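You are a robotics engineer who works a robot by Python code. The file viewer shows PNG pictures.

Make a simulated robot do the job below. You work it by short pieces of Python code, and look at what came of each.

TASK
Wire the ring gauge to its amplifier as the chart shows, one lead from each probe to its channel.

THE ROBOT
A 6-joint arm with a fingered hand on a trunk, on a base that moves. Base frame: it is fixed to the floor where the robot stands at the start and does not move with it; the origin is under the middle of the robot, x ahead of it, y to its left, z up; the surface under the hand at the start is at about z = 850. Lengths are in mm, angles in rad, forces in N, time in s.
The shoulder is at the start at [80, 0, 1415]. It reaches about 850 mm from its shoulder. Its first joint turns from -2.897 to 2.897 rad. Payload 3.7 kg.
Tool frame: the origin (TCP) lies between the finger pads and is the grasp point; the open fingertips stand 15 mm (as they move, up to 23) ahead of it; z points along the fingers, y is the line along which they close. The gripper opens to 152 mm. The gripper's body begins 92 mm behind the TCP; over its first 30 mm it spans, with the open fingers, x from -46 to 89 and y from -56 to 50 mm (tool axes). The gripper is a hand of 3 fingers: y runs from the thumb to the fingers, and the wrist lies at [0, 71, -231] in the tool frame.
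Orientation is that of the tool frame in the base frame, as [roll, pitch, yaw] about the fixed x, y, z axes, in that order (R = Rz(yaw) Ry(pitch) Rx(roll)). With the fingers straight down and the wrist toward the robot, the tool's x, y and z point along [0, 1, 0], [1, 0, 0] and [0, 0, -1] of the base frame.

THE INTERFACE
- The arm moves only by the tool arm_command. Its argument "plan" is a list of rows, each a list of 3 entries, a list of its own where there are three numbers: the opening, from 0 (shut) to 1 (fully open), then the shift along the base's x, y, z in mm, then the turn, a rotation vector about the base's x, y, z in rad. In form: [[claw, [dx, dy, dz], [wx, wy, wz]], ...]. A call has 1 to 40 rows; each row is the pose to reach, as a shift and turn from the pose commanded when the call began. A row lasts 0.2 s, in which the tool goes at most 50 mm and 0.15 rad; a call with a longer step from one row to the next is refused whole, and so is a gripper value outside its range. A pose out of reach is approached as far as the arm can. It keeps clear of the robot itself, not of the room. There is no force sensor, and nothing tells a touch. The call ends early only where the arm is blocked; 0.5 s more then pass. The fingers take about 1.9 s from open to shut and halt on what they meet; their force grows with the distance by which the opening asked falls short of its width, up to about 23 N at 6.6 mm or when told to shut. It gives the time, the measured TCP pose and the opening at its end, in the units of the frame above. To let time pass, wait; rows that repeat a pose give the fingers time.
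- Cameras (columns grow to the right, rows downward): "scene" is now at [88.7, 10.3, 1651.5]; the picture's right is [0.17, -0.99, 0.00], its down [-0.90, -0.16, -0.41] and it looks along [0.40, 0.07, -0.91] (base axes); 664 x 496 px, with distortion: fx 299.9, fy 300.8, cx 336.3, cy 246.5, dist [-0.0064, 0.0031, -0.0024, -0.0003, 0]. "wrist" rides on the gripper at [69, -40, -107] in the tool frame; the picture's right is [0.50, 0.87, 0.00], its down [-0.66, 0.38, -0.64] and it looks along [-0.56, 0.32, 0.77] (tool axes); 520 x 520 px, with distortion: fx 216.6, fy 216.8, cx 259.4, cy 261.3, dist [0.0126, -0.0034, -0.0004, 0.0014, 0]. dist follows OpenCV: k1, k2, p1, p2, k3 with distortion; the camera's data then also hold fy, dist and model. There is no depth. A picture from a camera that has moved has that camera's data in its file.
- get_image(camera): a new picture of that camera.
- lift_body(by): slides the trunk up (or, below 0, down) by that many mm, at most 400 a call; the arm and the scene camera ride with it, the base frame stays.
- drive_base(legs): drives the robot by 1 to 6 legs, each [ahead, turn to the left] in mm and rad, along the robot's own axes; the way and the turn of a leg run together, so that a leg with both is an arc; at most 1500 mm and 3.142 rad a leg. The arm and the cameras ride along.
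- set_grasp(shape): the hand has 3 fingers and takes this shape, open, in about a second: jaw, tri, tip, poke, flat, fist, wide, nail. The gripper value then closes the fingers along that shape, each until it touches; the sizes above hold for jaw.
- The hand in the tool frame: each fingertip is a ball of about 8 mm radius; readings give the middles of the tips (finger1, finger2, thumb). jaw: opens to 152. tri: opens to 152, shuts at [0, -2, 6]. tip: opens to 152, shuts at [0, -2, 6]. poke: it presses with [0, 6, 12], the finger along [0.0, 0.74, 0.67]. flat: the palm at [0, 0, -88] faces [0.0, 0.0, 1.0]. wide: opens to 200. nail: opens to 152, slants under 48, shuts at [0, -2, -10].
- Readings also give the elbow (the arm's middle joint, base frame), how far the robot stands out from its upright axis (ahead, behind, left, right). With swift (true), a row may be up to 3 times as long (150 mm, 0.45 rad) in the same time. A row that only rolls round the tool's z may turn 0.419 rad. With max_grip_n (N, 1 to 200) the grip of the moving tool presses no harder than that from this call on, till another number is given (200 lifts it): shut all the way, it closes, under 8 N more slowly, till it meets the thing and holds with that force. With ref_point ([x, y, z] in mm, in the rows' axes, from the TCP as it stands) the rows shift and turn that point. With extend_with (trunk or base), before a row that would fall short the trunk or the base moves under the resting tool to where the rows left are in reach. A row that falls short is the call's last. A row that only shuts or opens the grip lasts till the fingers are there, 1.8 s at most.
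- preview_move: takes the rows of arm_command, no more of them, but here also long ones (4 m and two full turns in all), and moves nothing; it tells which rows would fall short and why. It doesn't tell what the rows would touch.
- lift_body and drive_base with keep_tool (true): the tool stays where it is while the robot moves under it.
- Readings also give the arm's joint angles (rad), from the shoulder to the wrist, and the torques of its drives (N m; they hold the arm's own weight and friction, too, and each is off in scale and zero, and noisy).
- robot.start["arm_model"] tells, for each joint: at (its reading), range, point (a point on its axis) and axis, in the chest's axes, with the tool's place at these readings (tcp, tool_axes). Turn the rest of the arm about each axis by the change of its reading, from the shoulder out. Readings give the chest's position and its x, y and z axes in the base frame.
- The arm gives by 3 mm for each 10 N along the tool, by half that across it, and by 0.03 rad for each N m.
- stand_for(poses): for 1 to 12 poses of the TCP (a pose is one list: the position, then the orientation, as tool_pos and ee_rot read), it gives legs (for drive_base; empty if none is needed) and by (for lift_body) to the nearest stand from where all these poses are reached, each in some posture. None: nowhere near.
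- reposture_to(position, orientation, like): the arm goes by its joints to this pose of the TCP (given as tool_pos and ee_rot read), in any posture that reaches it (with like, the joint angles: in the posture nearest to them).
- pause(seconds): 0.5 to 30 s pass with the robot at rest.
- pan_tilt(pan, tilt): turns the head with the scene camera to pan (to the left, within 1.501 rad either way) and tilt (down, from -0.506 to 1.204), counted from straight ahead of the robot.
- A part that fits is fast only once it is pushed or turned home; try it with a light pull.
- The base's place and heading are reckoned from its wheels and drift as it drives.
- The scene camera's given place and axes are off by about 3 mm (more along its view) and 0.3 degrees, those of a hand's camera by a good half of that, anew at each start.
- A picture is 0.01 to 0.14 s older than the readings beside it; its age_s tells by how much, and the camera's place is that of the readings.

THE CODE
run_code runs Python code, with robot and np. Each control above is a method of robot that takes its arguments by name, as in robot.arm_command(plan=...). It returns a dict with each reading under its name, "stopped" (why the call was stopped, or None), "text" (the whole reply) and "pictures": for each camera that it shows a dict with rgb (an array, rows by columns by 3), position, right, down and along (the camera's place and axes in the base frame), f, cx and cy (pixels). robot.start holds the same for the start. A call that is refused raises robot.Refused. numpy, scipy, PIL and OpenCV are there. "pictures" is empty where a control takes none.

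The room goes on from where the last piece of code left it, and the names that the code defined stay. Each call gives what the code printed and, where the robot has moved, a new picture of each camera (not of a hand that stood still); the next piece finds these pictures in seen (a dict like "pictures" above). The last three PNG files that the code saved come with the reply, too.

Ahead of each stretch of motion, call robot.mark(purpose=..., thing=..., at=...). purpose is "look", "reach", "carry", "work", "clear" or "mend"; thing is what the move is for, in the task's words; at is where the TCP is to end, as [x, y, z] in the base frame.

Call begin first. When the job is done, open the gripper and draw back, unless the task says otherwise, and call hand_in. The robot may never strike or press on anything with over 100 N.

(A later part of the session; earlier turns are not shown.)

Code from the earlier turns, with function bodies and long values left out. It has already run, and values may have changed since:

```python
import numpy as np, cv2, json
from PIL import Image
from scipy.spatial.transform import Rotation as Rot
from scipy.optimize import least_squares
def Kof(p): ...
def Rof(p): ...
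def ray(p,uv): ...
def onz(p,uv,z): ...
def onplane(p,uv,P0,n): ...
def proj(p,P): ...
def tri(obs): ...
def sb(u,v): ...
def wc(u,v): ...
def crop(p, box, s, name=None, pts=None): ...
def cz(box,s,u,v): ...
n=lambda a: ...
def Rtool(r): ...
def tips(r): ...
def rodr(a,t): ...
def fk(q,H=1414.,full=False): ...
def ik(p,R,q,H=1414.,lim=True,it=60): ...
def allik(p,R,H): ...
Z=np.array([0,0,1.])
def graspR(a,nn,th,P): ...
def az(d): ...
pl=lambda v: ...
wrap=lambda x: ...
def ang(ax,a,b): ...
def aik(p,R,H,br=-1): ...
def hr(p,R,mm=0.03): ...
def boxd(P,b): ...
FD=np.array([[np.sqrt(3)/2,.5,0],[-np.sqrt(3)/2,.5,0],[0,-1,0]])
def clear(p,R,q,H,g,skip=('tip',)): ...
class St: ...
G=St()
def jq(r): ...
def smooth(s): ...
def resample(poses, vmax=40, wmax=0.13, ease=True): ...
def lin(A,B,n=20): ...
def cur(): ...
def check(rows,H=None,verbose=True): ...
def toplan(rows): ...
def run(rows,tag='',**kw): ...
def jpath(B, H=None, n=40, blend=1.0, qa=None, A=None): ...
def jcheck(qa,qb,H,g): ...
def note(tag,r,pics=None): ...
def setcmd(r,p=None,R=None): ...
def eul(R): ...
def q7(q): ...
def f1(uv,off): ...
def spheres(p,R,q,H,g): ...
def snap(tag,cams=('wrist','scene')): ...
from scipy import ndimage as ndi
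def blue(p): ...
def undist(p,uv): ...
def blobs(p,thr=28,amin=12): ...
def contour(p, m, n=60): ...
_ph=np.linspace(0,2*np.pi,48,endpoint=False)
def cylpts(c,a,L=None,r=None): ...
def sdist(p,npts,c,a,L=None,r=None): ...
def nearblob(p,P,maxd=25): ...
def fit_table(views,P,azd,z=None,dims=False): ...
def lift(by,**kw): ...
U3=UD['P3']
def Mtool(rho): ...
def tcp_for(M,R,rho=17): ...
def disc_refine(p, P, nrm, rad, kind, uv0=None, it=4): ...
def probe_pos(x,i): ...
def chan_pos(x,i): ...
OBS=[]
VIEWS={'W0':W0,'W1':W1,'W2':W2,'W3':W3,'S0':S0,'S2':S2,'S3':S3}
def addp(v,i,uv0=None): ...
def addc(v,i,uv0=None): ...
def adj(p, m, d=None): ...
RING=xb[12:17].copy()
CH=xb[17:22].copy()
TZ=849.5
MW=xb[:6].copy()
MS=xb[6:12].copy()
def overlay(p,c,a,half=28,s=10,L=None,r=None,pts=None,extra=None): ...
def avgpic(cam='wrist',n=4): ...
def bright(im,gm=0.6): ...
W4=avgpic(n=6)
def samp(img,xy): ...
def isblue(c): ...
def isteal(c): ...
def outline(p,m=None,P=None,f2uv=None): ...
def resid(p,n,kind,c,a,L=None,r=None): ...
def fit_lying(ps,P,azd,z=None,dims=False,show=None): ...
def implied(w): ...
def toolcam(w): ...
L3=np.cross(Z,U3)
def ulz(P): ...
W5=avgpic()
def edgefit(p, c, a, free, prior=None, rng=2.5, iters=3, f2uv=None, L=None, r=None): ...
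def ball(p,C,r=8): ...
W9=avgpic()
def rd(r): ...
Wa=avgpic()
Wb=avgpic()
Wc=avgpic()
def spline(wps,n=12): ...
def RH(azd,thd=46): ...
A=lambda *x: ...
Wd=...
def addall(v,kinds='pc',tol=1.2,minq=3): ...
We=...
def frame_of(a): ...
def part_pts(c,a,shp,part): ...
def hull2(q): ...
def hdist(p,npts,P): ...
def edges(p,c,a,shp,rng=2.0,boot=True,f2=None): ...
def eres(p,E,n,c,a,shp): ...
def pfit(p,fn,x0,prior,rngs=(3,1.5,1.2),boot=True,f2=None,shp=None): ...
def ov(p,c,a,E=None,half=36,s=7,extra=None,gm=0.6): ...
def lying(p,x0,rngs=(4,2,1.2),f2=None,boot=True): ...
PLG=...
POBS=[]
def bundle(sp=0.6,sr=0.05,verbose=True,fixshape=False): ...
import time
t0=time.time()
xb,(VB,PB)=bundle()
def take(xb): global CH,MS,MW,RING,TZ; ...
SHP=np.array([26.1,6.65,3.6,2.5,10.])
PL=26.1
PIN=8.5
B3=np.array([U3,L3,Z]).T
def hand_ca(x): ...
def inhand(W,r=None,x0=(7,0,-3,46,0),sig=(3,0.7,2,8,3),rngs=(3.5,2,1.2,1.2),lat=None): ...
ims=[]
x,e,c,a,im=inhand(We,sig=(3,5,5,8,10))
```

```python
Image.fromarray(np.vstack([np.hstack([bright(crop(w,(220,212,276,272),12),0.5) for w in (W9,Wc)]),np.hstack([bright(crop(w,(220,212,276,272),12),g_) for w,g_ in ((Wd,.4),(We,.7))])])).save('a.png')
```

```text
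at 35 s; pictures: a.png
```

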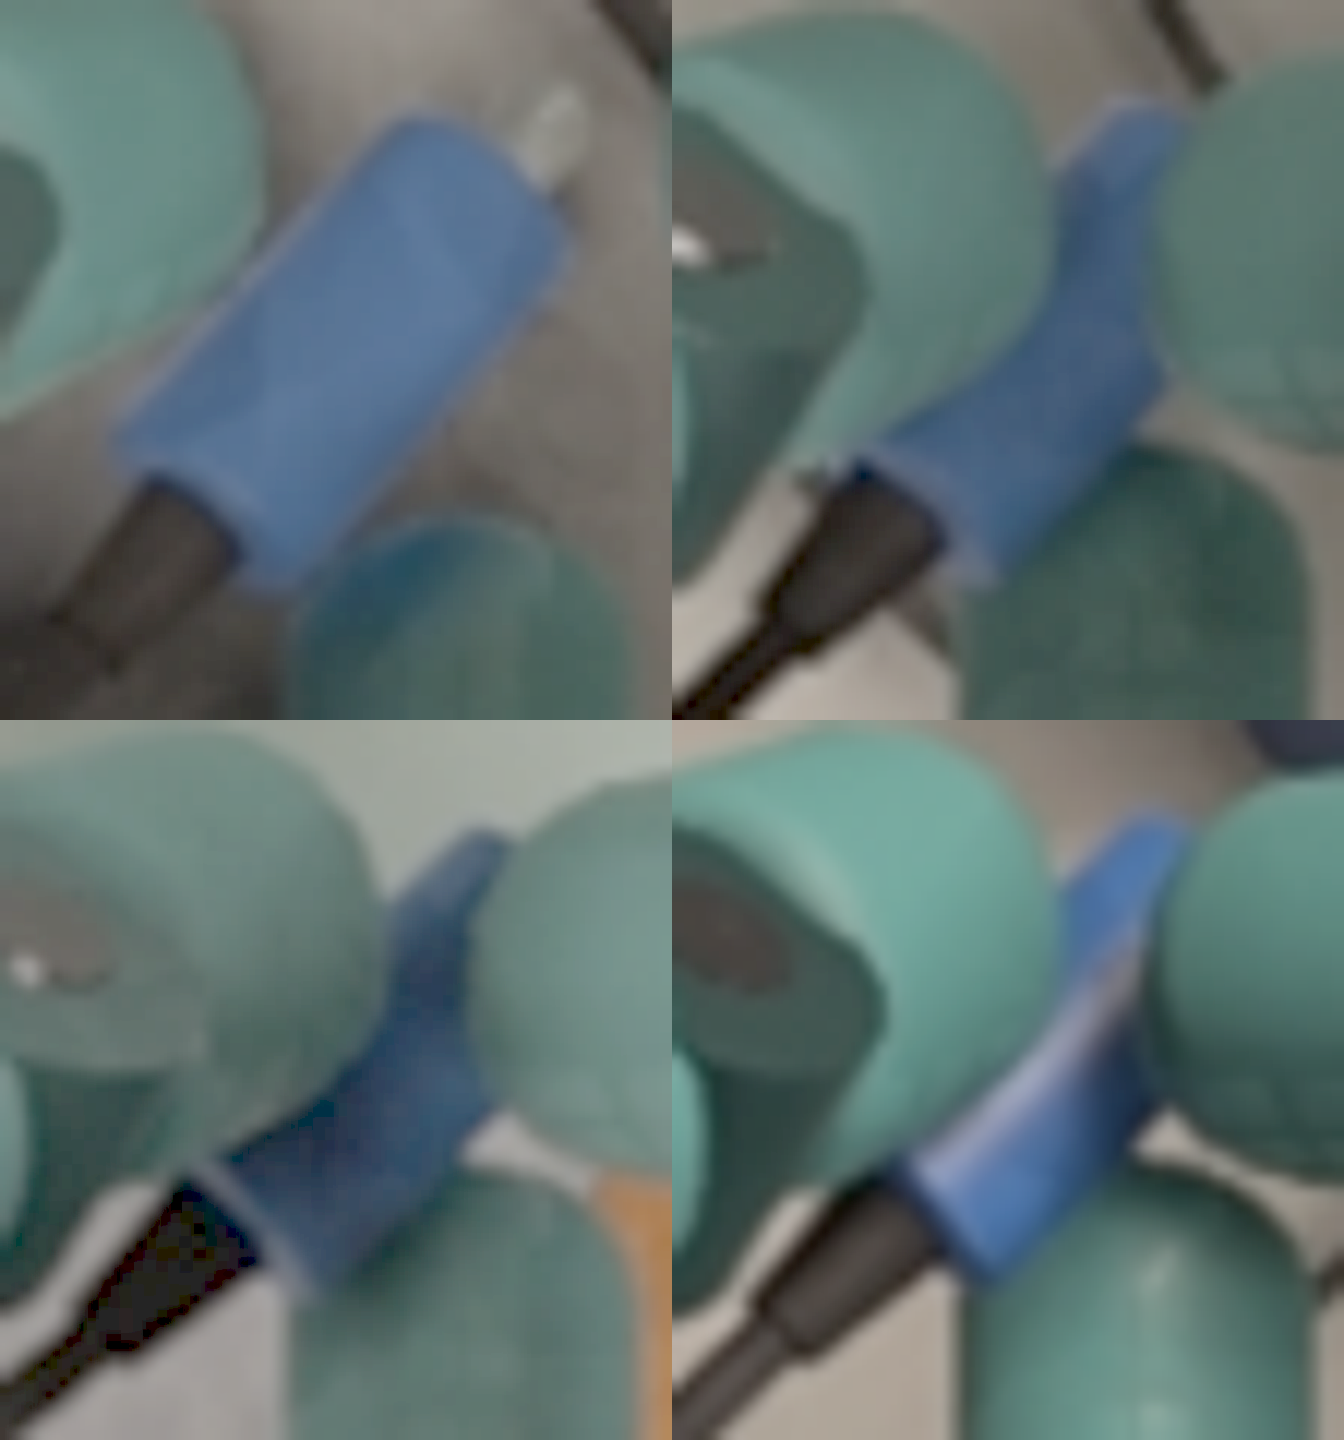

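```python
def boot_end(p,c,a,shp,rng=3.0):
    # axial place of the step from boot to cord, from the dark width along the axis
    g=p['rgb'].astype(float).mean(2); s=np.arange(-rng-3,rng+3.01,0.25); s0=-shp[0]/2-shp[4]
    v=c+a*s0-p['position']; e=np.cross(a,v); e/=np.linalg.norm(e); t=np.arange(-4.5,4.51,0.25)
    P=c+(s0+s)[:,None,None]*a+t[None,:,None]*e; uv=proj(p,P.reshape(-1,3)); I=ndi.map_coordinates(g,[uv[:,1],uv[:,0]],order=1,mode='nearest').reshape(len(s),len(t))
    out=[]
    for sg in (-1,1):
        band=I[:,(t*sg>=1.7)&(t*sg<=2.4)].mean(1); bg=I[:,t*sg>=3.9].mean(1); fg=I[:,np.abs(t)<1].mean(1)
        con=np.median(bg)-np.median(fg)
        if con<14 or bg.std()>0.5*con: continue
        d=(bg-band)/np.maximum(bg-fg,con*.5); gr=ndi.gaussian_filter1d(d,3,order=1); k=np.arange(12,len(s)-12); j=k[gr[k].argmax()]
        if j in (k[0],k[-1]) or gr[j]<0.02: continue
        out.append(s[j]+.25*.5*(gr[j-1]-gr[j+1])/(gr[j-1]-2*gr[j]+gr[j+1]))
    if not out or np.ptp(out)>1.5: return None
    return proj(p,c+a*(s0+np.mean(out))),np.mean(out),len(out)
def pfit(p,fn,x0,prior,rngs=(3,1.5,1.2),boot=True,f2=None,shp=None,rear=False,be=True):
    x=np.array(x0,float); shp=SHP if shp is None else shp
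    for rng in rngs:
        c,a=fn(x); E=edges(p,c,a,shp,rng,boot,f2)
        ax=proj(p,c+a)-proj(p,c); ax/=np.linalg.norm(ax)
        if not rear and len(E): E=E[(E[:,2]==1)|((E[:,:2]-proj(p,c-a*(shp[0]/2-2)))@ax>0)]
        if len(E)<8: return x,9.,E
        n=undist(p,E[:,:2]); b=boot_end(p,c,a,shp) if (be and boot) else None; G.be=b
        def f(x):
            c,a=fn(x); eb=[] if b is None else [((proj(p,c-a*(shp[0]/2+shp[4]))-b[0])@ax)/0.3]
            return np.r_[eres(p,E,n,c,a,shp)/0.2*0.5,eb,prior(x)]
        s=least_squares(f,x,loss='soft_l1',f_scale=1.0); x=s.x
    G.cov=np.linalg.pinv(s.jac.T@s.jac); e=eres(p,E,n,*fn(x),shp)
    return x,1.48*np.median(np.abs(e)),E
for v,k,E,n in POBS:
    c=np.array([*PB[k][:2],TZ+SHP[1]]); b=boot_end(VB[v],c,az(PB[k][2]),SHP); print(v,k,None if b is None else (round(b[1],2),b[2]))
ims=[]
for W in (W5,W9,Wa,Wc,Wd,We):
    x,e,c,a,im=inhand(W,sig=(3,0.7,2,8,2),x0=(7,0,-4,46,0),lat=0.3 if W is W5 or W is W9 else None); ims.append(im); print(x,round(e,2),np.sqrt(np.diag(G.cov)),'tip',ulz(c+a*(PL/2+PIN)),G.be)
Image.fromarray(np.vstack([np.hstack(ims[:3]),np.hstack(ims[3:6])])).save('a.png')
```

```text
W2 XR (np.float64(-0.58), 2)
W4 XR (np.float64(-0.51), 1)
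W6 XR None
W9 XR2 None
W0 Y (np.float64(0.51), 2)
W1 Y (np.float64(0.05), 2)
W5 Y (np.float64(0.21), 2)
W0 XL (np.float64(0.64), 2)
W1 n1 (np.float64(-1.27), 2)
W2 n1 None
W1 n2 (np.float64(-0.18), 1)
W2 n2 None
[ 5.68  0.17 -2.32 46.52  0.05] 0.36 [0.4  0.37 0.61 2.14 1.26] tip [ 9.15  0.2  27.36] None
[ 4.85  0.25 -4.08 46.52  0.34] 0.32 [0.42 0.39 0.65 0.22 0.4 ] tip [ 7.31  0.41 27.96] None
[ 6.27  1.06 -2.24 42.83 -0.18] 0.2 [0.44 0.43 0.71 2.94 1.61] tip [10.97  0.98 26.55] None
[ 6.41  1.27 -3.68 40.94 -0.56] 0.2 [0.29 0.44 0.74 2.39 1.33] tip [10.81  0.99 27.1 ] (array([228.49, 264.53]), np.float64(-0.16949526570968698), 2)
[ 6.45  1.39 -4.23 35.42 -0.33] 0.24 [0.37 0.43 0.77 2.89 1.55] tip [12.47  1.23 25.68] (array([227.57, 263.27]), np.float64(-0.23564127667372425), 2)
[ 6.94  0.8  -3.67 38.6  -0.06] 0.19 [0.33 0.39 0.67 2.52 1.37] tip [12.07  0.77 26.64] (array([228.17, 263.01]), np.float64(-0.26604977269080915), 1)
at 35 s; pictures: a.png
```

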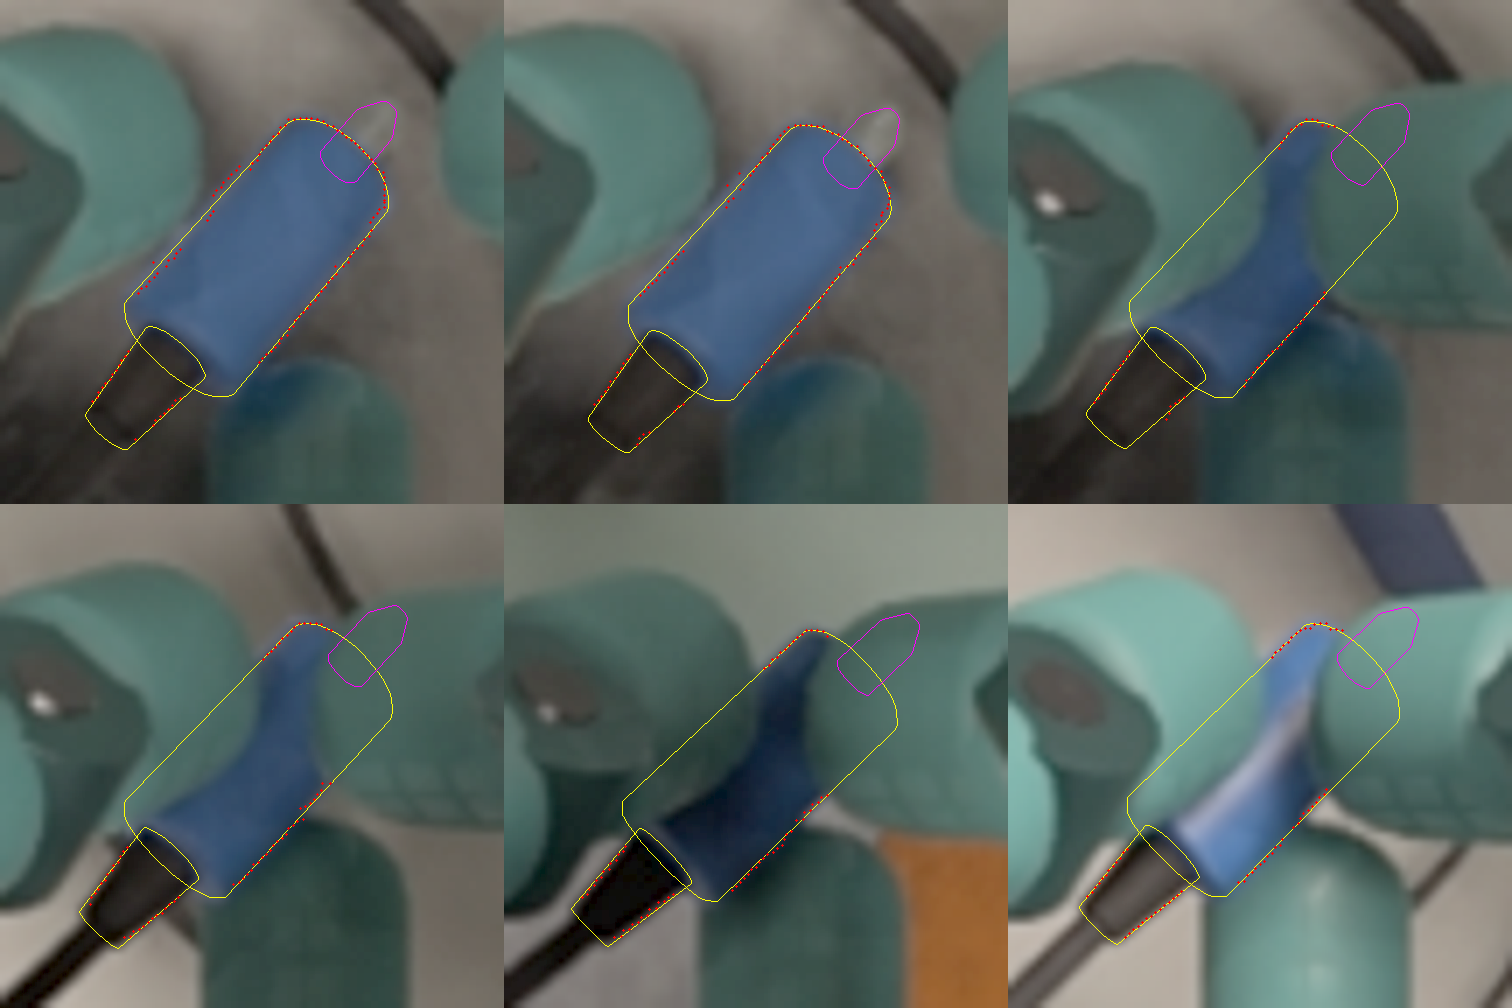

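```python
R50=graspR(az(0.1),Z,np.radians(50),'P3')
rows=resample(lin(cur(),(A(570,197,958),R50,0.07)),vmax=20); rows=[(p,R,0.03) for p,R,g in rows]+[(A(570,197,958),R50,0.03)]*2; check(rows)
r=run(rows,'near'); rd(r); Wf=avgpic()
x,e,c,a,im=inhand(Wf,sig=(3,0.7,2,8,2),x0=(7,0,-3.7,43,0)); print(x,round(e,2),np.sqrt(np.diag(G.cov)),'tip',ulz(c+a*(PL/2+PIN)),G.be); Image.fromarray(im).save('a.png')
```

```text
rows 4 margin 0.83 max dq 0.08 q end [-0.38  0.19  1.53  0.43 -1.11  1.09] {'amp': (36, 'knuck', 1), 'gauge': (54, 'knuck', 1)}
near t 35.9 pos [571.  196.3 958.9] err [ 1.  -0.7  0.9] rot err [-0.2   0.08  0.17] gap 12.7 H 1458.6 q [-0.38  0.19  1.54  0.43 -1.12  1.09]
   tips [[9.6, 0.7, 4.3], [-8.4, 14.1, 5.9], [-6.7, -11.8, 6.1]] pinch 26.0 gap 12.7 tq [0.48, 8.48, 1.65, 4.91, 0.57, 0.99, 0.07]
[ 6.85  1.43 -5.27 38.56 -0.85] 0.48 [0.32 0.52 0.93 2.89 1.57] tip [11.02  1.01 27.82] (array([227.92, 263.15]), np.float64(-0.14601025248252597), 1)
at 36 s; pictures: scene, wrist, a.png
```

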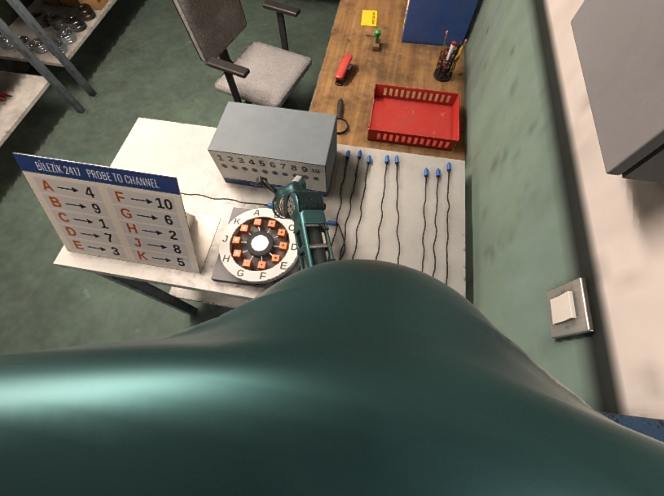

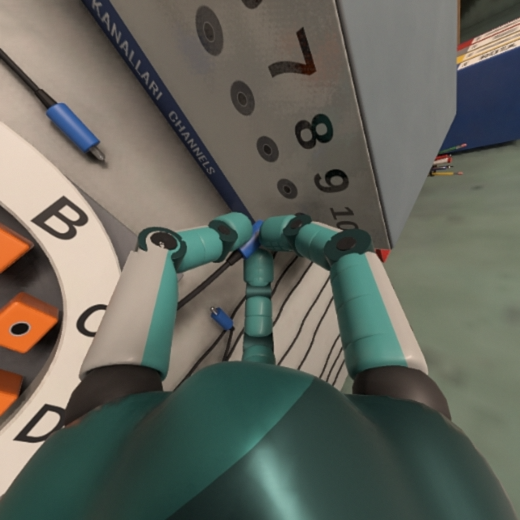

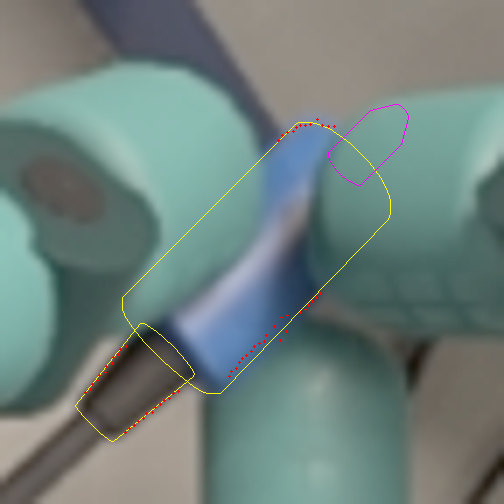

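```python
USED=set()
def locate(W,verbose=True,near=None):
    p=adj(W,MW); obs=[]
    for kd in 'pc':
        for i in range(10):
            if (kd,i) in USED: continue
            P=probe_pos(RING,i) if kd=='p' else chan_pos(CH,i); d=(P-p['position'])@p['along']
            if d<30 or np.linalg.norm(P-p['position'])>330: continue
            uv,q=disc_refine(p,P,Z if kd=='p' else -az(CH[4]),7.5 if kd=='p' else 12,'probe' if kd=='p' else 'chan')
            if uv is None or q<3.5 or np.linalg.norm(uv-proj(p,P))>2.5*216/d+0.7: continue
            col=samp(W['rgb'].astype(float),proj(p,P+(np.outer(np.cos(_ph),frame_of(Z if kd=='p' else az(0))[0])+np.outer(np.sin(_ph),frame_of(Z if kd=='p' else az(0))[1]))*(6 if kd=='p' else 10.5)))
            if kd=='p' and (col[:,0]<1.4*col[:,2]).any(): continue
            if kd=='c' and ((isteal(col)>0.08).any() or col.mean(1).min()<0.6*np.median(col.mean(1))): continue
            obs.append((kd,i,P,uv))
    f=lambda d: np.concatenate([(proj(adj(W,MW,d),o[2])-o[3])/0.15 for o in obs]+[d[:3]/0.7,d[3:]/0.06])
    s=least_squares(f,np.zeros(6),loss='soft_l1',f_scale=2); d=s.x
    p0,R0=implied(W); Rd=Rot.from_rotvec(np.radians(d[3:])).as_matrix(); cam=W['position']
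    pt=cam+d[:3]+Rd@(p0-cam); sd=np.sqrt(np.diag(np.linalg.inv(s.jac.T@s.jac)))[:3]
    if verbose: print('locate',[(o[0],o[1]) for o in obs],'d',d[:3],'sd',sd,'res %.2f'%(np.abs(s.fun[:-6]).max()*0.15 if obs else 0),'tool-cmd',pt-G.p)
    G.obs=obs
    return pt,Rd@R0
def plugpts(c,a): return c+a*(PL/2+PIN)
pt,Rt=locate(Wf)
HX=np.array([6.9,0.9,-3.9,38,-0.2]); c,a=hand_ca(HX); tipT=plugpts(c,a)
tip=pt+Rt@tipT; S=chan_pos(CH,8); print('tip',tip,'axis',Rt@a,'socket',S)
tgt=G.p+(S-az(CH[4])*3.5-[0,0,0.5]-tip)
rows=resample(lin(cur(),(tgt,G.R,G.g)),vmax=12); check(rows)
robot.mark(purpose='carry',thing='lead for probe B, first plug into channel 9',at=(tgt+[12,0,5]).tolist())
r=run(rows,'mouth'); rd(r); Wg=avgpic(); pt,Rt=locate(Wg)
x,e,c,a,im=inhand(Wg,sig=(3,0.7,1,8,2),x0=HX); print(x,round(e,2),'tip',ulz(plugpts(c,a)),'tip-socket',pt+Rt@plugpts(c,a)-S,pt+Rt@tipT-S)
Image.fromarray(ov(toolcam(Wg),c,a,half=60,s=8,extra=Rt.T@(S-pt))).save('a.png')
```

```text
locate [] d [0. 0. 0.] sd [0.7 0.7 0.7] res 0.00 tool-cmd [-0.57 -1.16  1.71]
tip [597.56 195.07 951.82] axis [0.98 0.01 0.2 ] socket [627.35 197.53 943.49]
rows 3 margin 0.92 max dq 0.05 q end [-0.36  0.27  1.38  0.46 -1.06  1.03] {'amp': (9, 'knuck', 2), 'gauge': (54, 'fing', 2)}
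mouth t 37.2 pos [595.8 198.1 948.2] err [-0.48 -1.35 -0.98] rot err [-0.2   0.08  0.17] gap 12.7 H 1458.6 q [-0.36  0.27  1.39  0.46 -1.06  1.03]
   tips [[9.6, 0.7, 4.3], [-8.4, 14.1, 5.9], [-6.7, -11.8, 6.1]] pinch 26.0 gap 12.7 tq [1.03, 9.9, 1.88, 5.02, 0.43, 0.95, 0.07]
locate [] d [0. 0. 0.] sd [0.7 0.7 0.7] res 0.00 tool-cmd [-2.4  -1.06  0.29]
[ 6.14  0.48 -3.07 38.48 -0.06] 0.2 tip [11.87  0.45 25.64] tip-socket [-6.23  0.46 -1.5 ] [-5.34  0.11 -1.92]
at 37 s; pictures: scene, wrist, a.png
```

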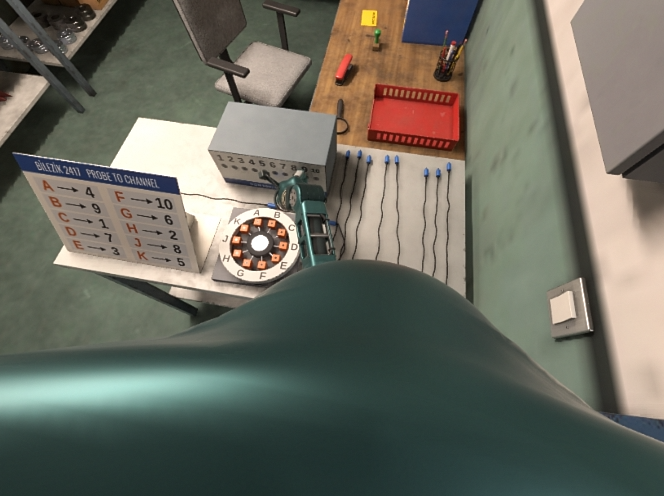

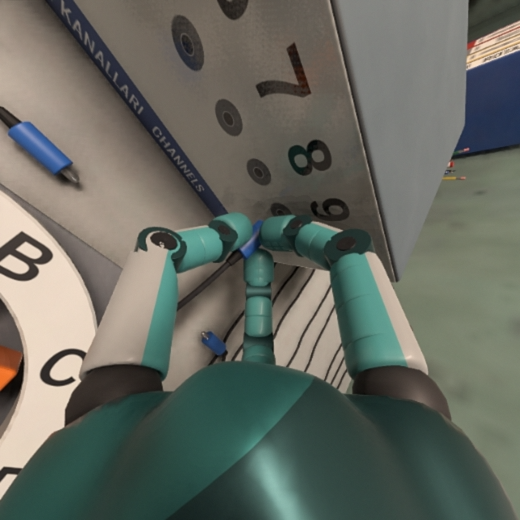

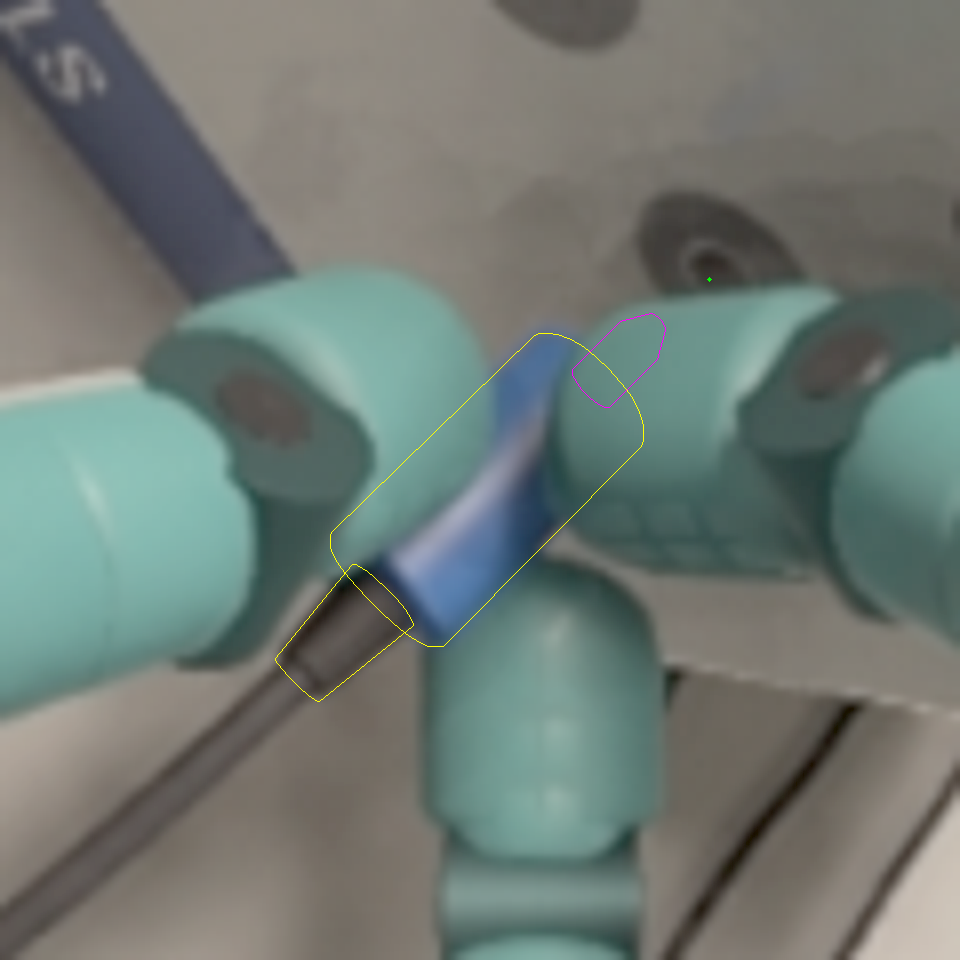

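```python
def dbg(W):
    p=adj(W,MW)
    for kd in 'pc':
        for i in range(10):
            P=probe_pos(RING,i) if kd=='p' else chan_pos(CH,i); d=(P-p['position'])@p['along']
            if d<30: continue
            uv,q=disc_refine(p,P,Z if kd=='p' else -az(CH[4]),7.5 if kd=='p' else 12,'probe' if kd=='p' else 'chan')
            if uv is None: continue
            print(kd,i,round(d),round(q,1),uv-proj(p,P))
dbg(Wf); dbg(Wg)
print(frame_of(az(0)), az(0))
```

```text
c 6 134 12.7 [ 2.36 -3.64]
c 7 151 15.7 [ 2.27 -2.59]
c 8 169 8.0 [ 2.23 -1.93]
c 9 187 1.3 [-1.06 -1.74]
c 6 118 11.8 [ 1.46 -2.08]
c 7 136 7.1 [ 1.93 -0.9 ]
c 8 154 1.7 [ 1.61 -2.68]
c 9 172 1.4 [-5.95 -3.3 ]
(array([ 0.  , -0.84,  0.55]), array([ 0.  , -0.55, -0.84])) [1. 0. 0.]
at 37 s; pictures: none, as the robot has not moved
```

```python
def find_sockets(W,tolmm=5):
    p=adj(W,MW); obs=[]
    for kd in 'pc':
        for i in range(10):
            if (kd,i) in USED: continue
            P=probe_pos(RING,i) if kd=='p' else chan_pos(CH,i); d=(P-p['position'])@p['along']; nrm=Z if kd=='p' else -az(CH[4])
            if d<30 or np.linalg.norm(P-p['position'])>330: continue
            uv,q=disc_refine(p,P,nrm,6.5 if kd=='p' else 11.5,'probe' if kd=='p' else 'chan',it=6)
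            if uv is None or q<3.5 or np.linalg.norm(uv-proj(p,P))>tolmm*216/d+0.7: continue
            C=onplane(p,uv,P,nrm); e1,e2=frame_of(nrm)
            col=samp(W['rgb'].astype(float),proj(p,C+(np.outer(np.cos(_ph),e1)+np.outer(np.sin(_ph),e2))*(5.5 if kd=='p' else 10.3)))
            if kd=='p' and (col[:,0]<1.4*col[:,2]).any(): continue
            if kd=='c' and ((isteal(col)>0.12).any() or col.mean(1).min()<0.6*np.median(col.mean(1))): continue
            obs.append((kd,i,P,uv))
    return obs
def locate(W,verbose=True,extra=()):
    obs=find_sockets(W)+list(extra)
    f=lambda d: np.concatenate([(proj(adj(W,MW,d),o[2])-o[3])/0.15 for o in obs]+[d[:3]/1.0,d[3:]/0.07])
    s=least_squares(f,np.zeros(6),loss='soft_l1',f_scale=2); d=s.x
    p0,R0=implied(W); Rd=Rot.from_rotvec(np.radians(d[3:])).as_matrix(); cam=W['position']
    pt=cam+d[:3]+Rd@(p0-cam); sd=np.sqrt(np.diag(np.linalg.inv(s.jac.T@s.jac)))[:3]
    if verbose: print('locate',[o[0]+str(o[1]) for o in obs],'d',d[:3],'sd',sd,'res %.2f'%(np.abs(s.fun[:-6]).max()*0.15 if obs else 0),'tool-cmd',pt-G.p)
    G.obs=obs
    return pt,Rd@R0
locate(We); locate(Wf); pt,Rt=locate(Wg)
print(pt+Rt@plugpts(c,a)-S,pt+Rt@tipT-S, pt-np.array(G.r['tool_pos']))
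Image.fromarray(ov(toolcam(Wg),c,a,half=60,s=8,extra=np.array([Rt.T@(S-pt),Rt.T@(S-pt-[6,0,0]),Rt.T@(S-pt-[12,0,0])]))).save('a.png')
```

```text
locate ['p1', 'p2', 'p3', 'c6', 'c7', 'c8', 'c9'] d [-0.08 -0.49  0.62] sd [0.2  0.18 0.11] res 0.13 tool-cmd [-62.52  -5.2   15.35]
locate ['c6', 'c7', 'c8'] d [-0.92 -0.76 -2.06] sd [0.29 0.21 0.29] res 0.05 tool-cmd [-27.81  -4.39   8.46]
locate ['c6', 'c7'] d [ 0.4  -0.43 -2.35] sd [0.33 0.19 0.38] res 0.12 tool-cmd [-2.03 -1.49 -2.08]
[-5.85  0.03 -3.87] [-4.96 -0.31 -4.3 ] [-1.55 -0.14 -1.1 ]
at 37 s; pictures: a.png
```

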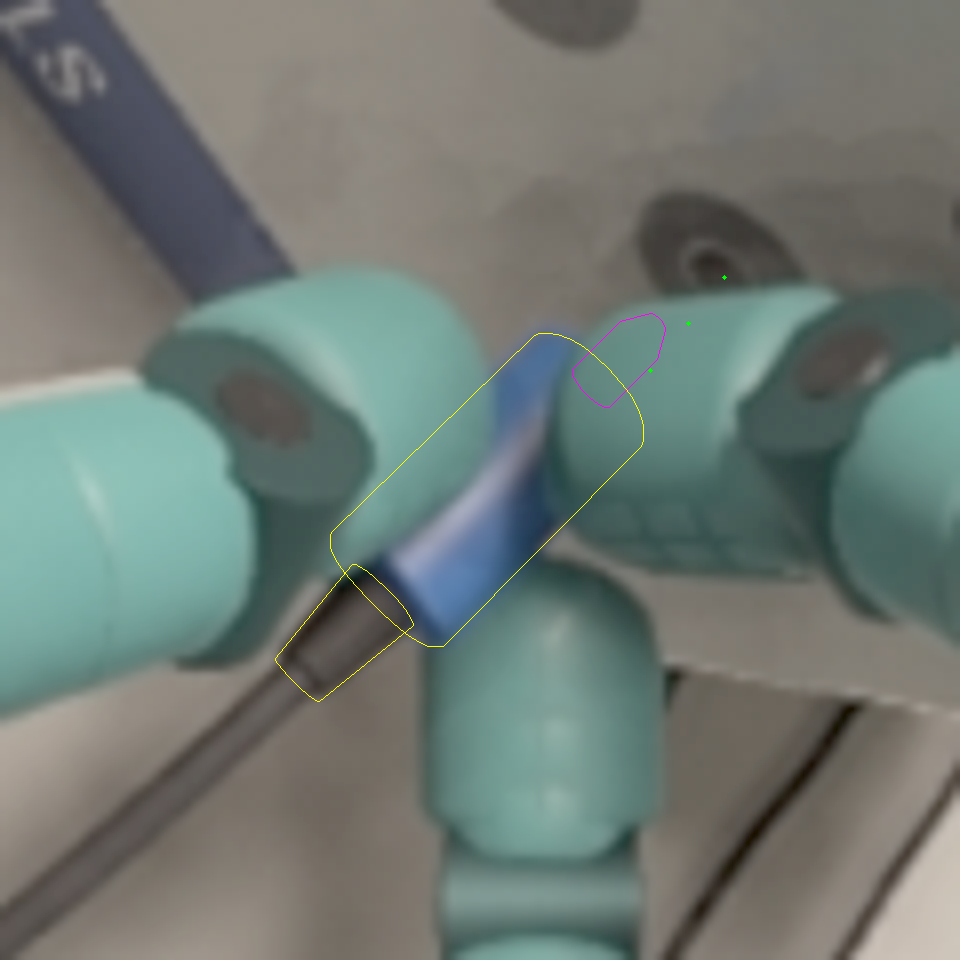

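```python
def circ(C,nrm,r):
    e1,e2=frame_of(nrm); return C+r*(np.outer(np.cos(_ph),e1)+np.outer(np.sin(_ph),e2))
def camat(W,pt,Rt):
    o=toolcam(W); R=Rt@Rof(o); o.update(position=pt+Rt@o['position'],right=R[:,0],down=R[:,1],along=R[:,2]); return o
cam=camat(Wg,pt,Rt)
pts=np.vstack([proj(cam,circ(chan_pos(CH,i),az(0),rr)[::2]) for i in (5,6,7,8) for rr in (3.3,8.5)])
a_=crop(Wg,(235,145,305,235),12,pts=pts); b_=crop(Wg,(160,5,255,140),8,pts=pts)
Image.fromarray(bright(np.hstack([a_,b_]),0.7)).save('a.png')
```

```text
at 37 s; pictures: a.png
```

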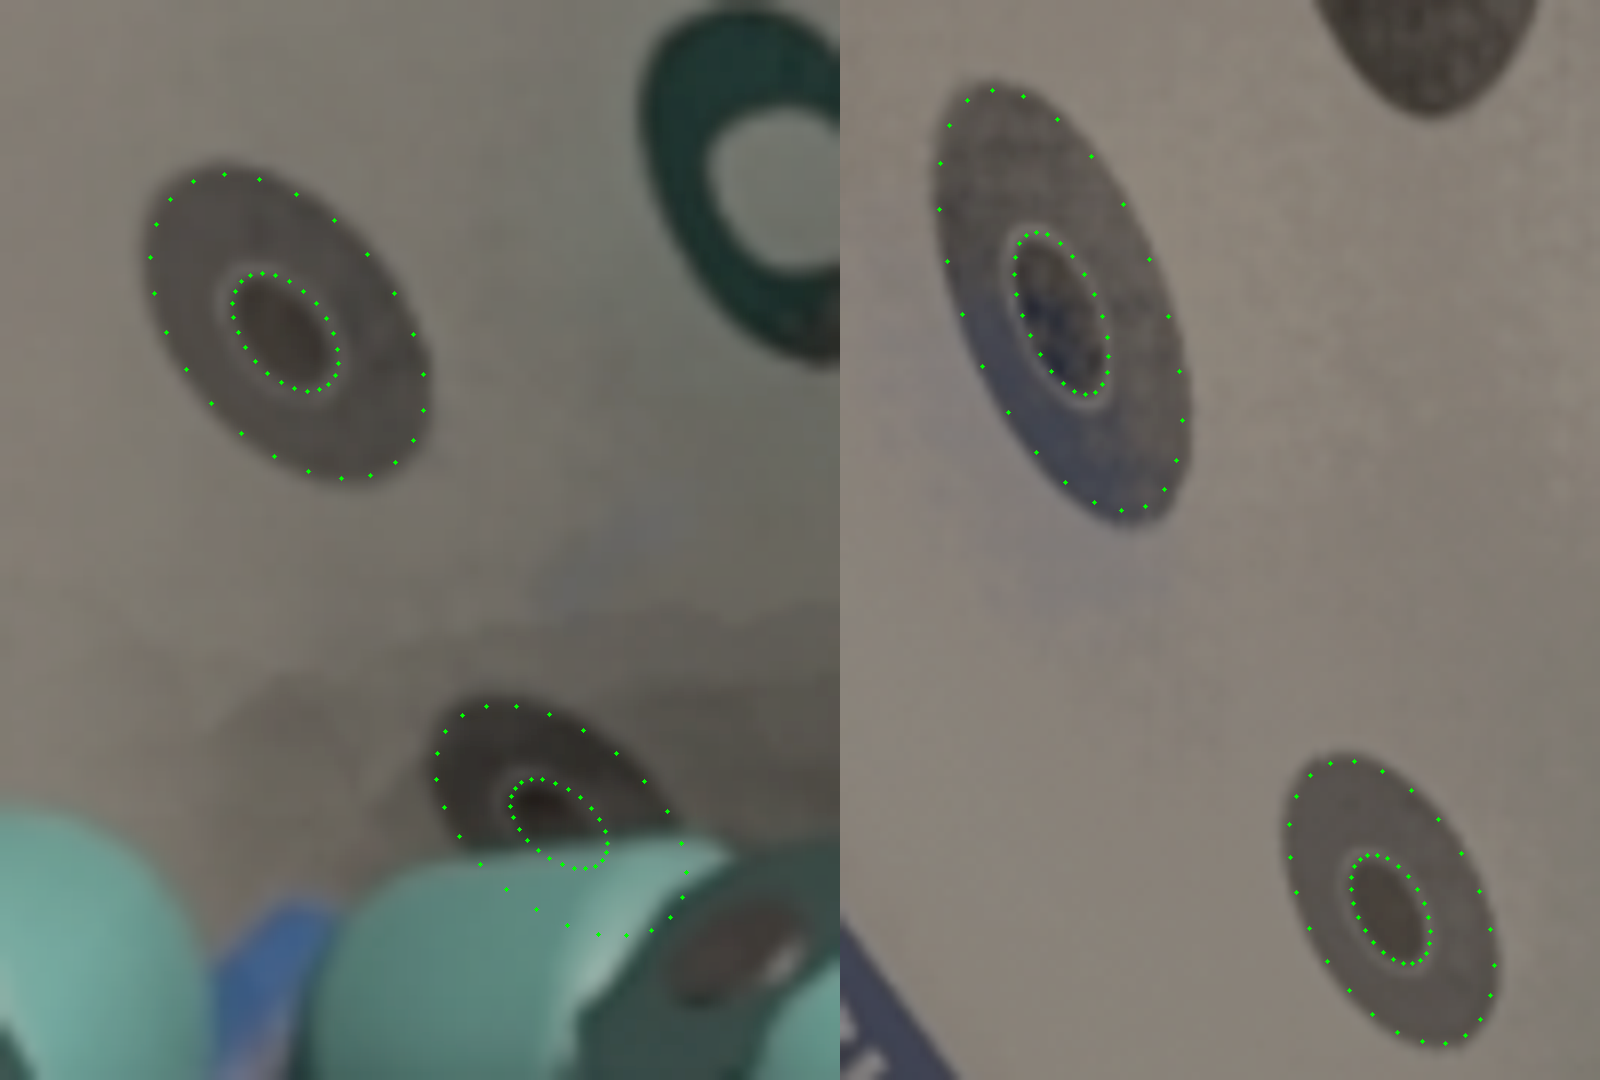

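```python
def state(W=None,show='a.png',x0=None,sig=(3,0.7,1,8,2)):
    W=avgpic() if W is None else W; G.W=W; pt,Rt=locate(W); G.pt,G.Rt=pt,Rt
    x,e,c,a,im=inhand(W,sig=sig,x0=HX if x0 is None else x0); G.hx=x
    c0,a0=hand_ca(HX); t1=pt+Rt@plugpts(c,a)-G.S; t0=pt+Rt@plugpts(c0,a0)-G.S
    print('  inhand',x,round(e,2),'axis',Rt@a,'tip-socket',t1,'(fixed grip',t0,')')
    im=ov(toolcam(W),c,a,half=50,s=6,extra=(circ(G.S,G.Sa,3)[::4]-pt)@Rt); G.im=im
    if show: Image.fromarray(im).save(show)
    return t1,t0
G.S=S; G.Sa=az(CH[4])
HX=np.array([6.5,0.7,-3.5,38.3,-0.1])
r=run([(G.p+[3.2,0.1,3.6],G.R,G.g)],'mouth'); rd(r); t1,t0=state()
```

```text
mouth t 37.9 pos [598.  198.6 952.5] err [-1.48 -0.95 -0.28] rot err [-0.28  0.24  0.15] gap 12.8 H 1458.6 q [-0.36  0.27  1.39  0.46 -1.07  1.03]
   tips [[9.6, 0.7, 4.3], [-8.4, 14.1, 5.9], [-6.7, -11.8, 6.1]] pinch 26.0 gap 12.8 tq [1.54, 9.42, 2.16, 4.63, 0.52, 1.03, 0.1]
locate ['c5', 'c6', 'c7'] d [ 0.28  0.55 -0.81] sd [0.2  0.19 0.22] res 0.21 tool-cmd [-2.23 -1.59 -0.86]
  inhand [ 6.16  0.41 -2.97 38.83  0.16] 0.17 axis [0.98 0.   0.19] tip-socket [-2.85 -0.02  0.85] (fixed grip [-2.43 -0.18  0.65] )
at 38 s; pictures: scene, wrist, a.png
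```

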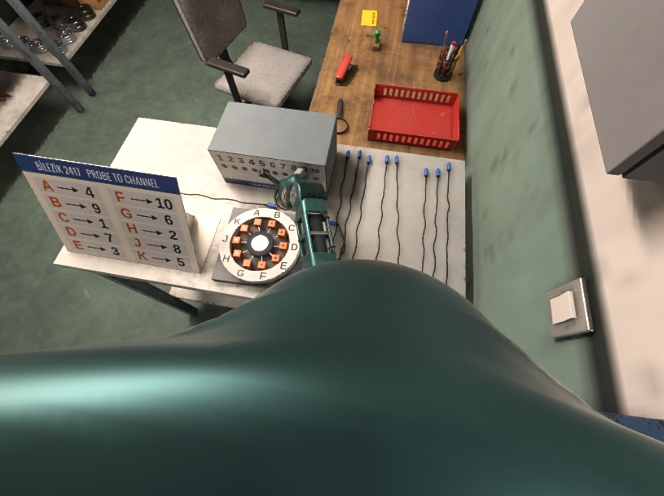

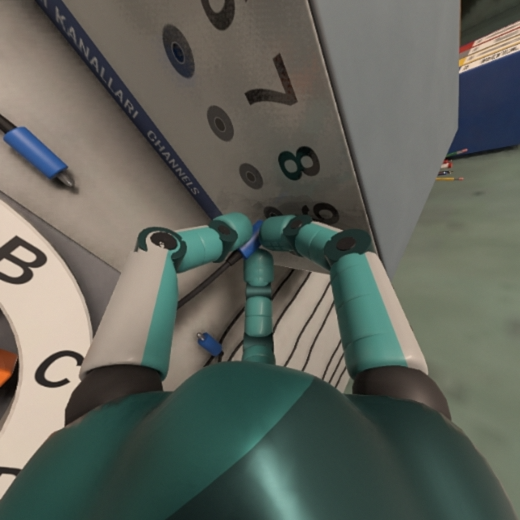

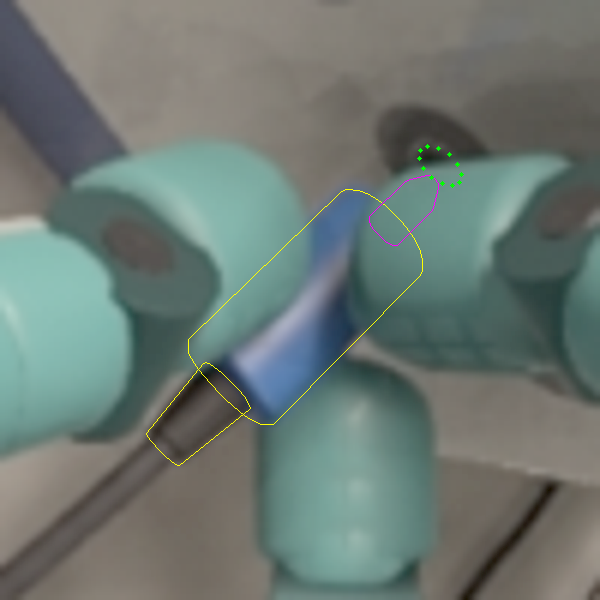

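```python
robot.mark(purpose='work',thing='push the plug into channel 9',at=(G.p+[11,0,4]).tolist())
p0=G.p.copy()
r=run([(p0+[3,0.05,-0.5],G.R,G.g),(p0+[6.2,0.1,-0.4],G.R,G.g)],'in'); rd(r); t1,t0=state()
```

```text
in t 38.8 pos [604.5 198.3 952.7] err [-1.18 -1.35  0.32] rot err [-0.28  0.24  0.15] gap 12.9 H 1458.6 q [-0.35  0.29  1.36  0.46 -1.07  1.03]
   tips [[9.6, 0.7, 4.3], [-8.4, 14.1, 5.9], [-6.7, -11.8, 6.1]] pinch 26.0 gap 12.9 tq [1.71, 10.73, 1.93, 5.33, 0.3, 1.43, -0.03]
locate ['c5', 'c6', 'c7'] d [-0.16  0.13 -0.93] sd [0.19 0.18 0.21] res 0.17 tool-cmd [-2.95 -1.25 -1.03]
  inhand [ 4.17  0.3  -4.28 35.26  0.18] 0.18 axis [0.97 0.   0.25] tip-socket [0.81 0.56 0.2 ] (fixed grip [3.04 0.29 0.04] )
at 39 s; pictures: scene, wrist, a.png
```

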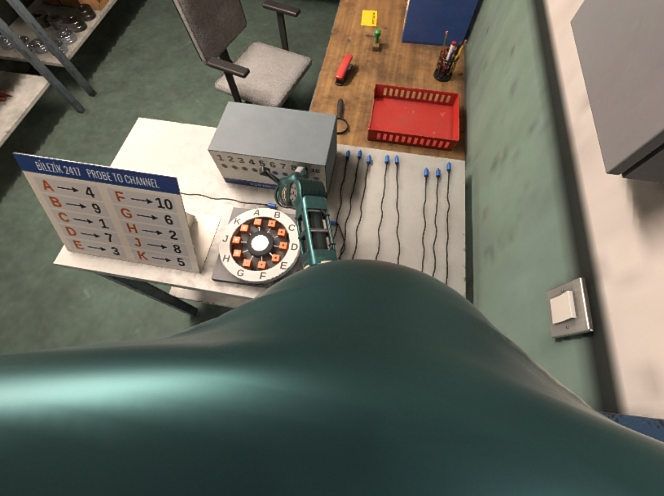

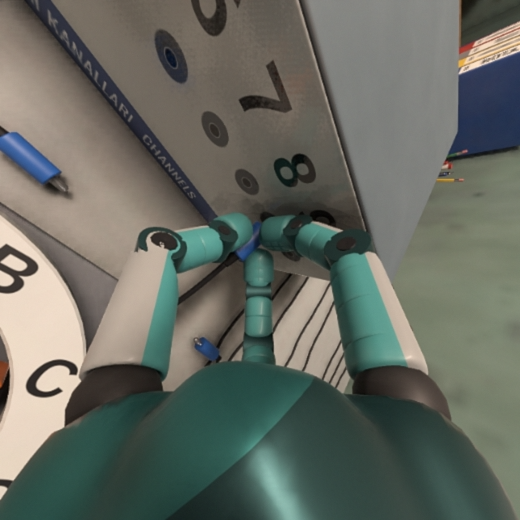

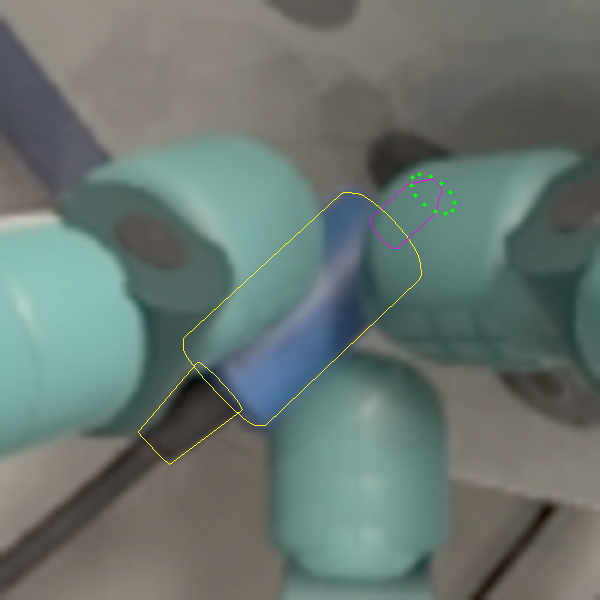

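```python
Wh=G.W
Image.fromarray(np.hstack([bright(crop(w,(205,195,300,290),8),0.55) for w in (Wg,Wh)])).save('a.png')
Sh=avgpic('scene'); crop(Sh,(250,150,350,240),10,'b.png')
```

```text
at 39 s; pictures: a.png, b.png
```

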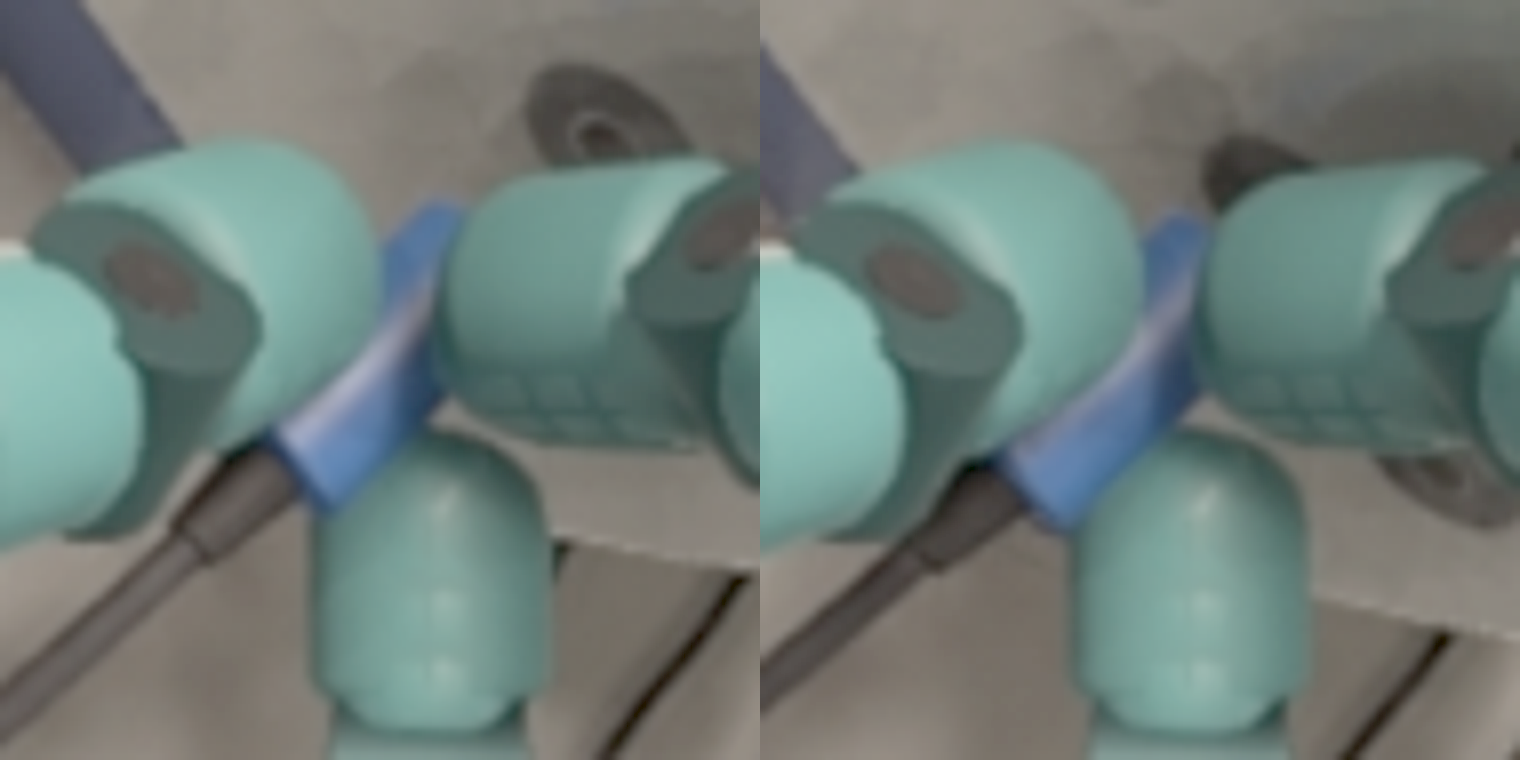

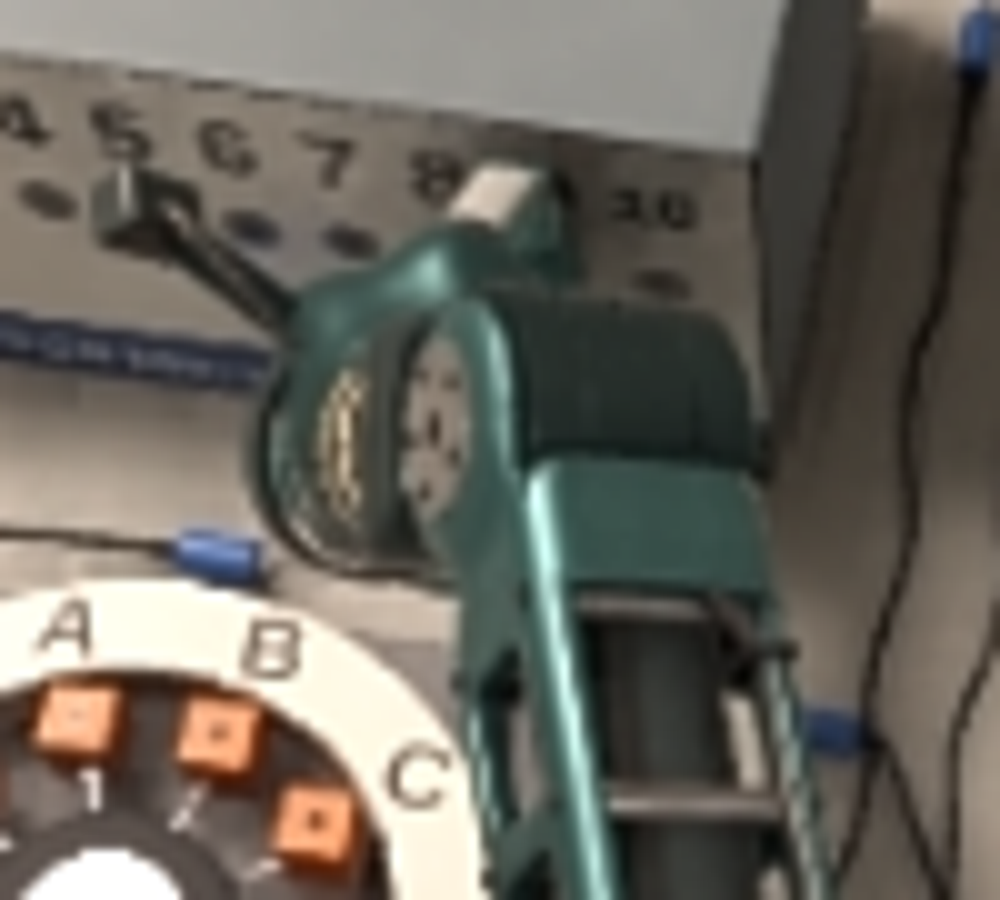

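```python
p0=G.p.copy()
r=run([(p0+[-0.3,-0.1,2.2],G.R,G.g),(p0+[-0.4,-0.2,4.4],G.R,G.g),(p0+[-0.4,-0.3,6.2],G.R,G.g)],'level'); rd(r); t1,t0=state(x0=[4.2,0.4,-4,43,0],sig=(3,0.7,1,10,2))
Wi=G.W
Image.fromarray(np.hstack([bright(crop(w,(205,195,300,290),8),0.55) for w in (Wh,Wi)])).save('b.png')
```

```text
level t 39.9 pos [604.5 199.4 958.5] err [-0.78  0.05 -0.08] rot err [-0.14  0.14  0.13] gap 10.7 H 1458.6 q [-0.35  0.29  1.39  0.46 -1.09  1.04]
   tips [[9.1, -0.5, 3.0], [-5.2, 7.0, 3.4], [-4.9, -7.8, 4.0]] pinch 14.9 gap 10.7 tq [0.67, 9.95, 2.14, 4.1, 0.51, 0.94, 0.07]
locate ['c5', 'c6', 'c7'] d [-1.18  0.09 -1.02] sd [0.2  0.18 0.22] res 0.15 tool-cmd [-2.77 -1.15 -0.91]
  inhand [ 4.2  0.4 -4.  43.   0. ] 9.0 axis [0.99 0.   0.12] tip-socket [0.7  0.31 3.37] (fixed grip [2.84 0.07 6.46] )
at 40 s; pictures: scene, wrist, a.png, b.png
```

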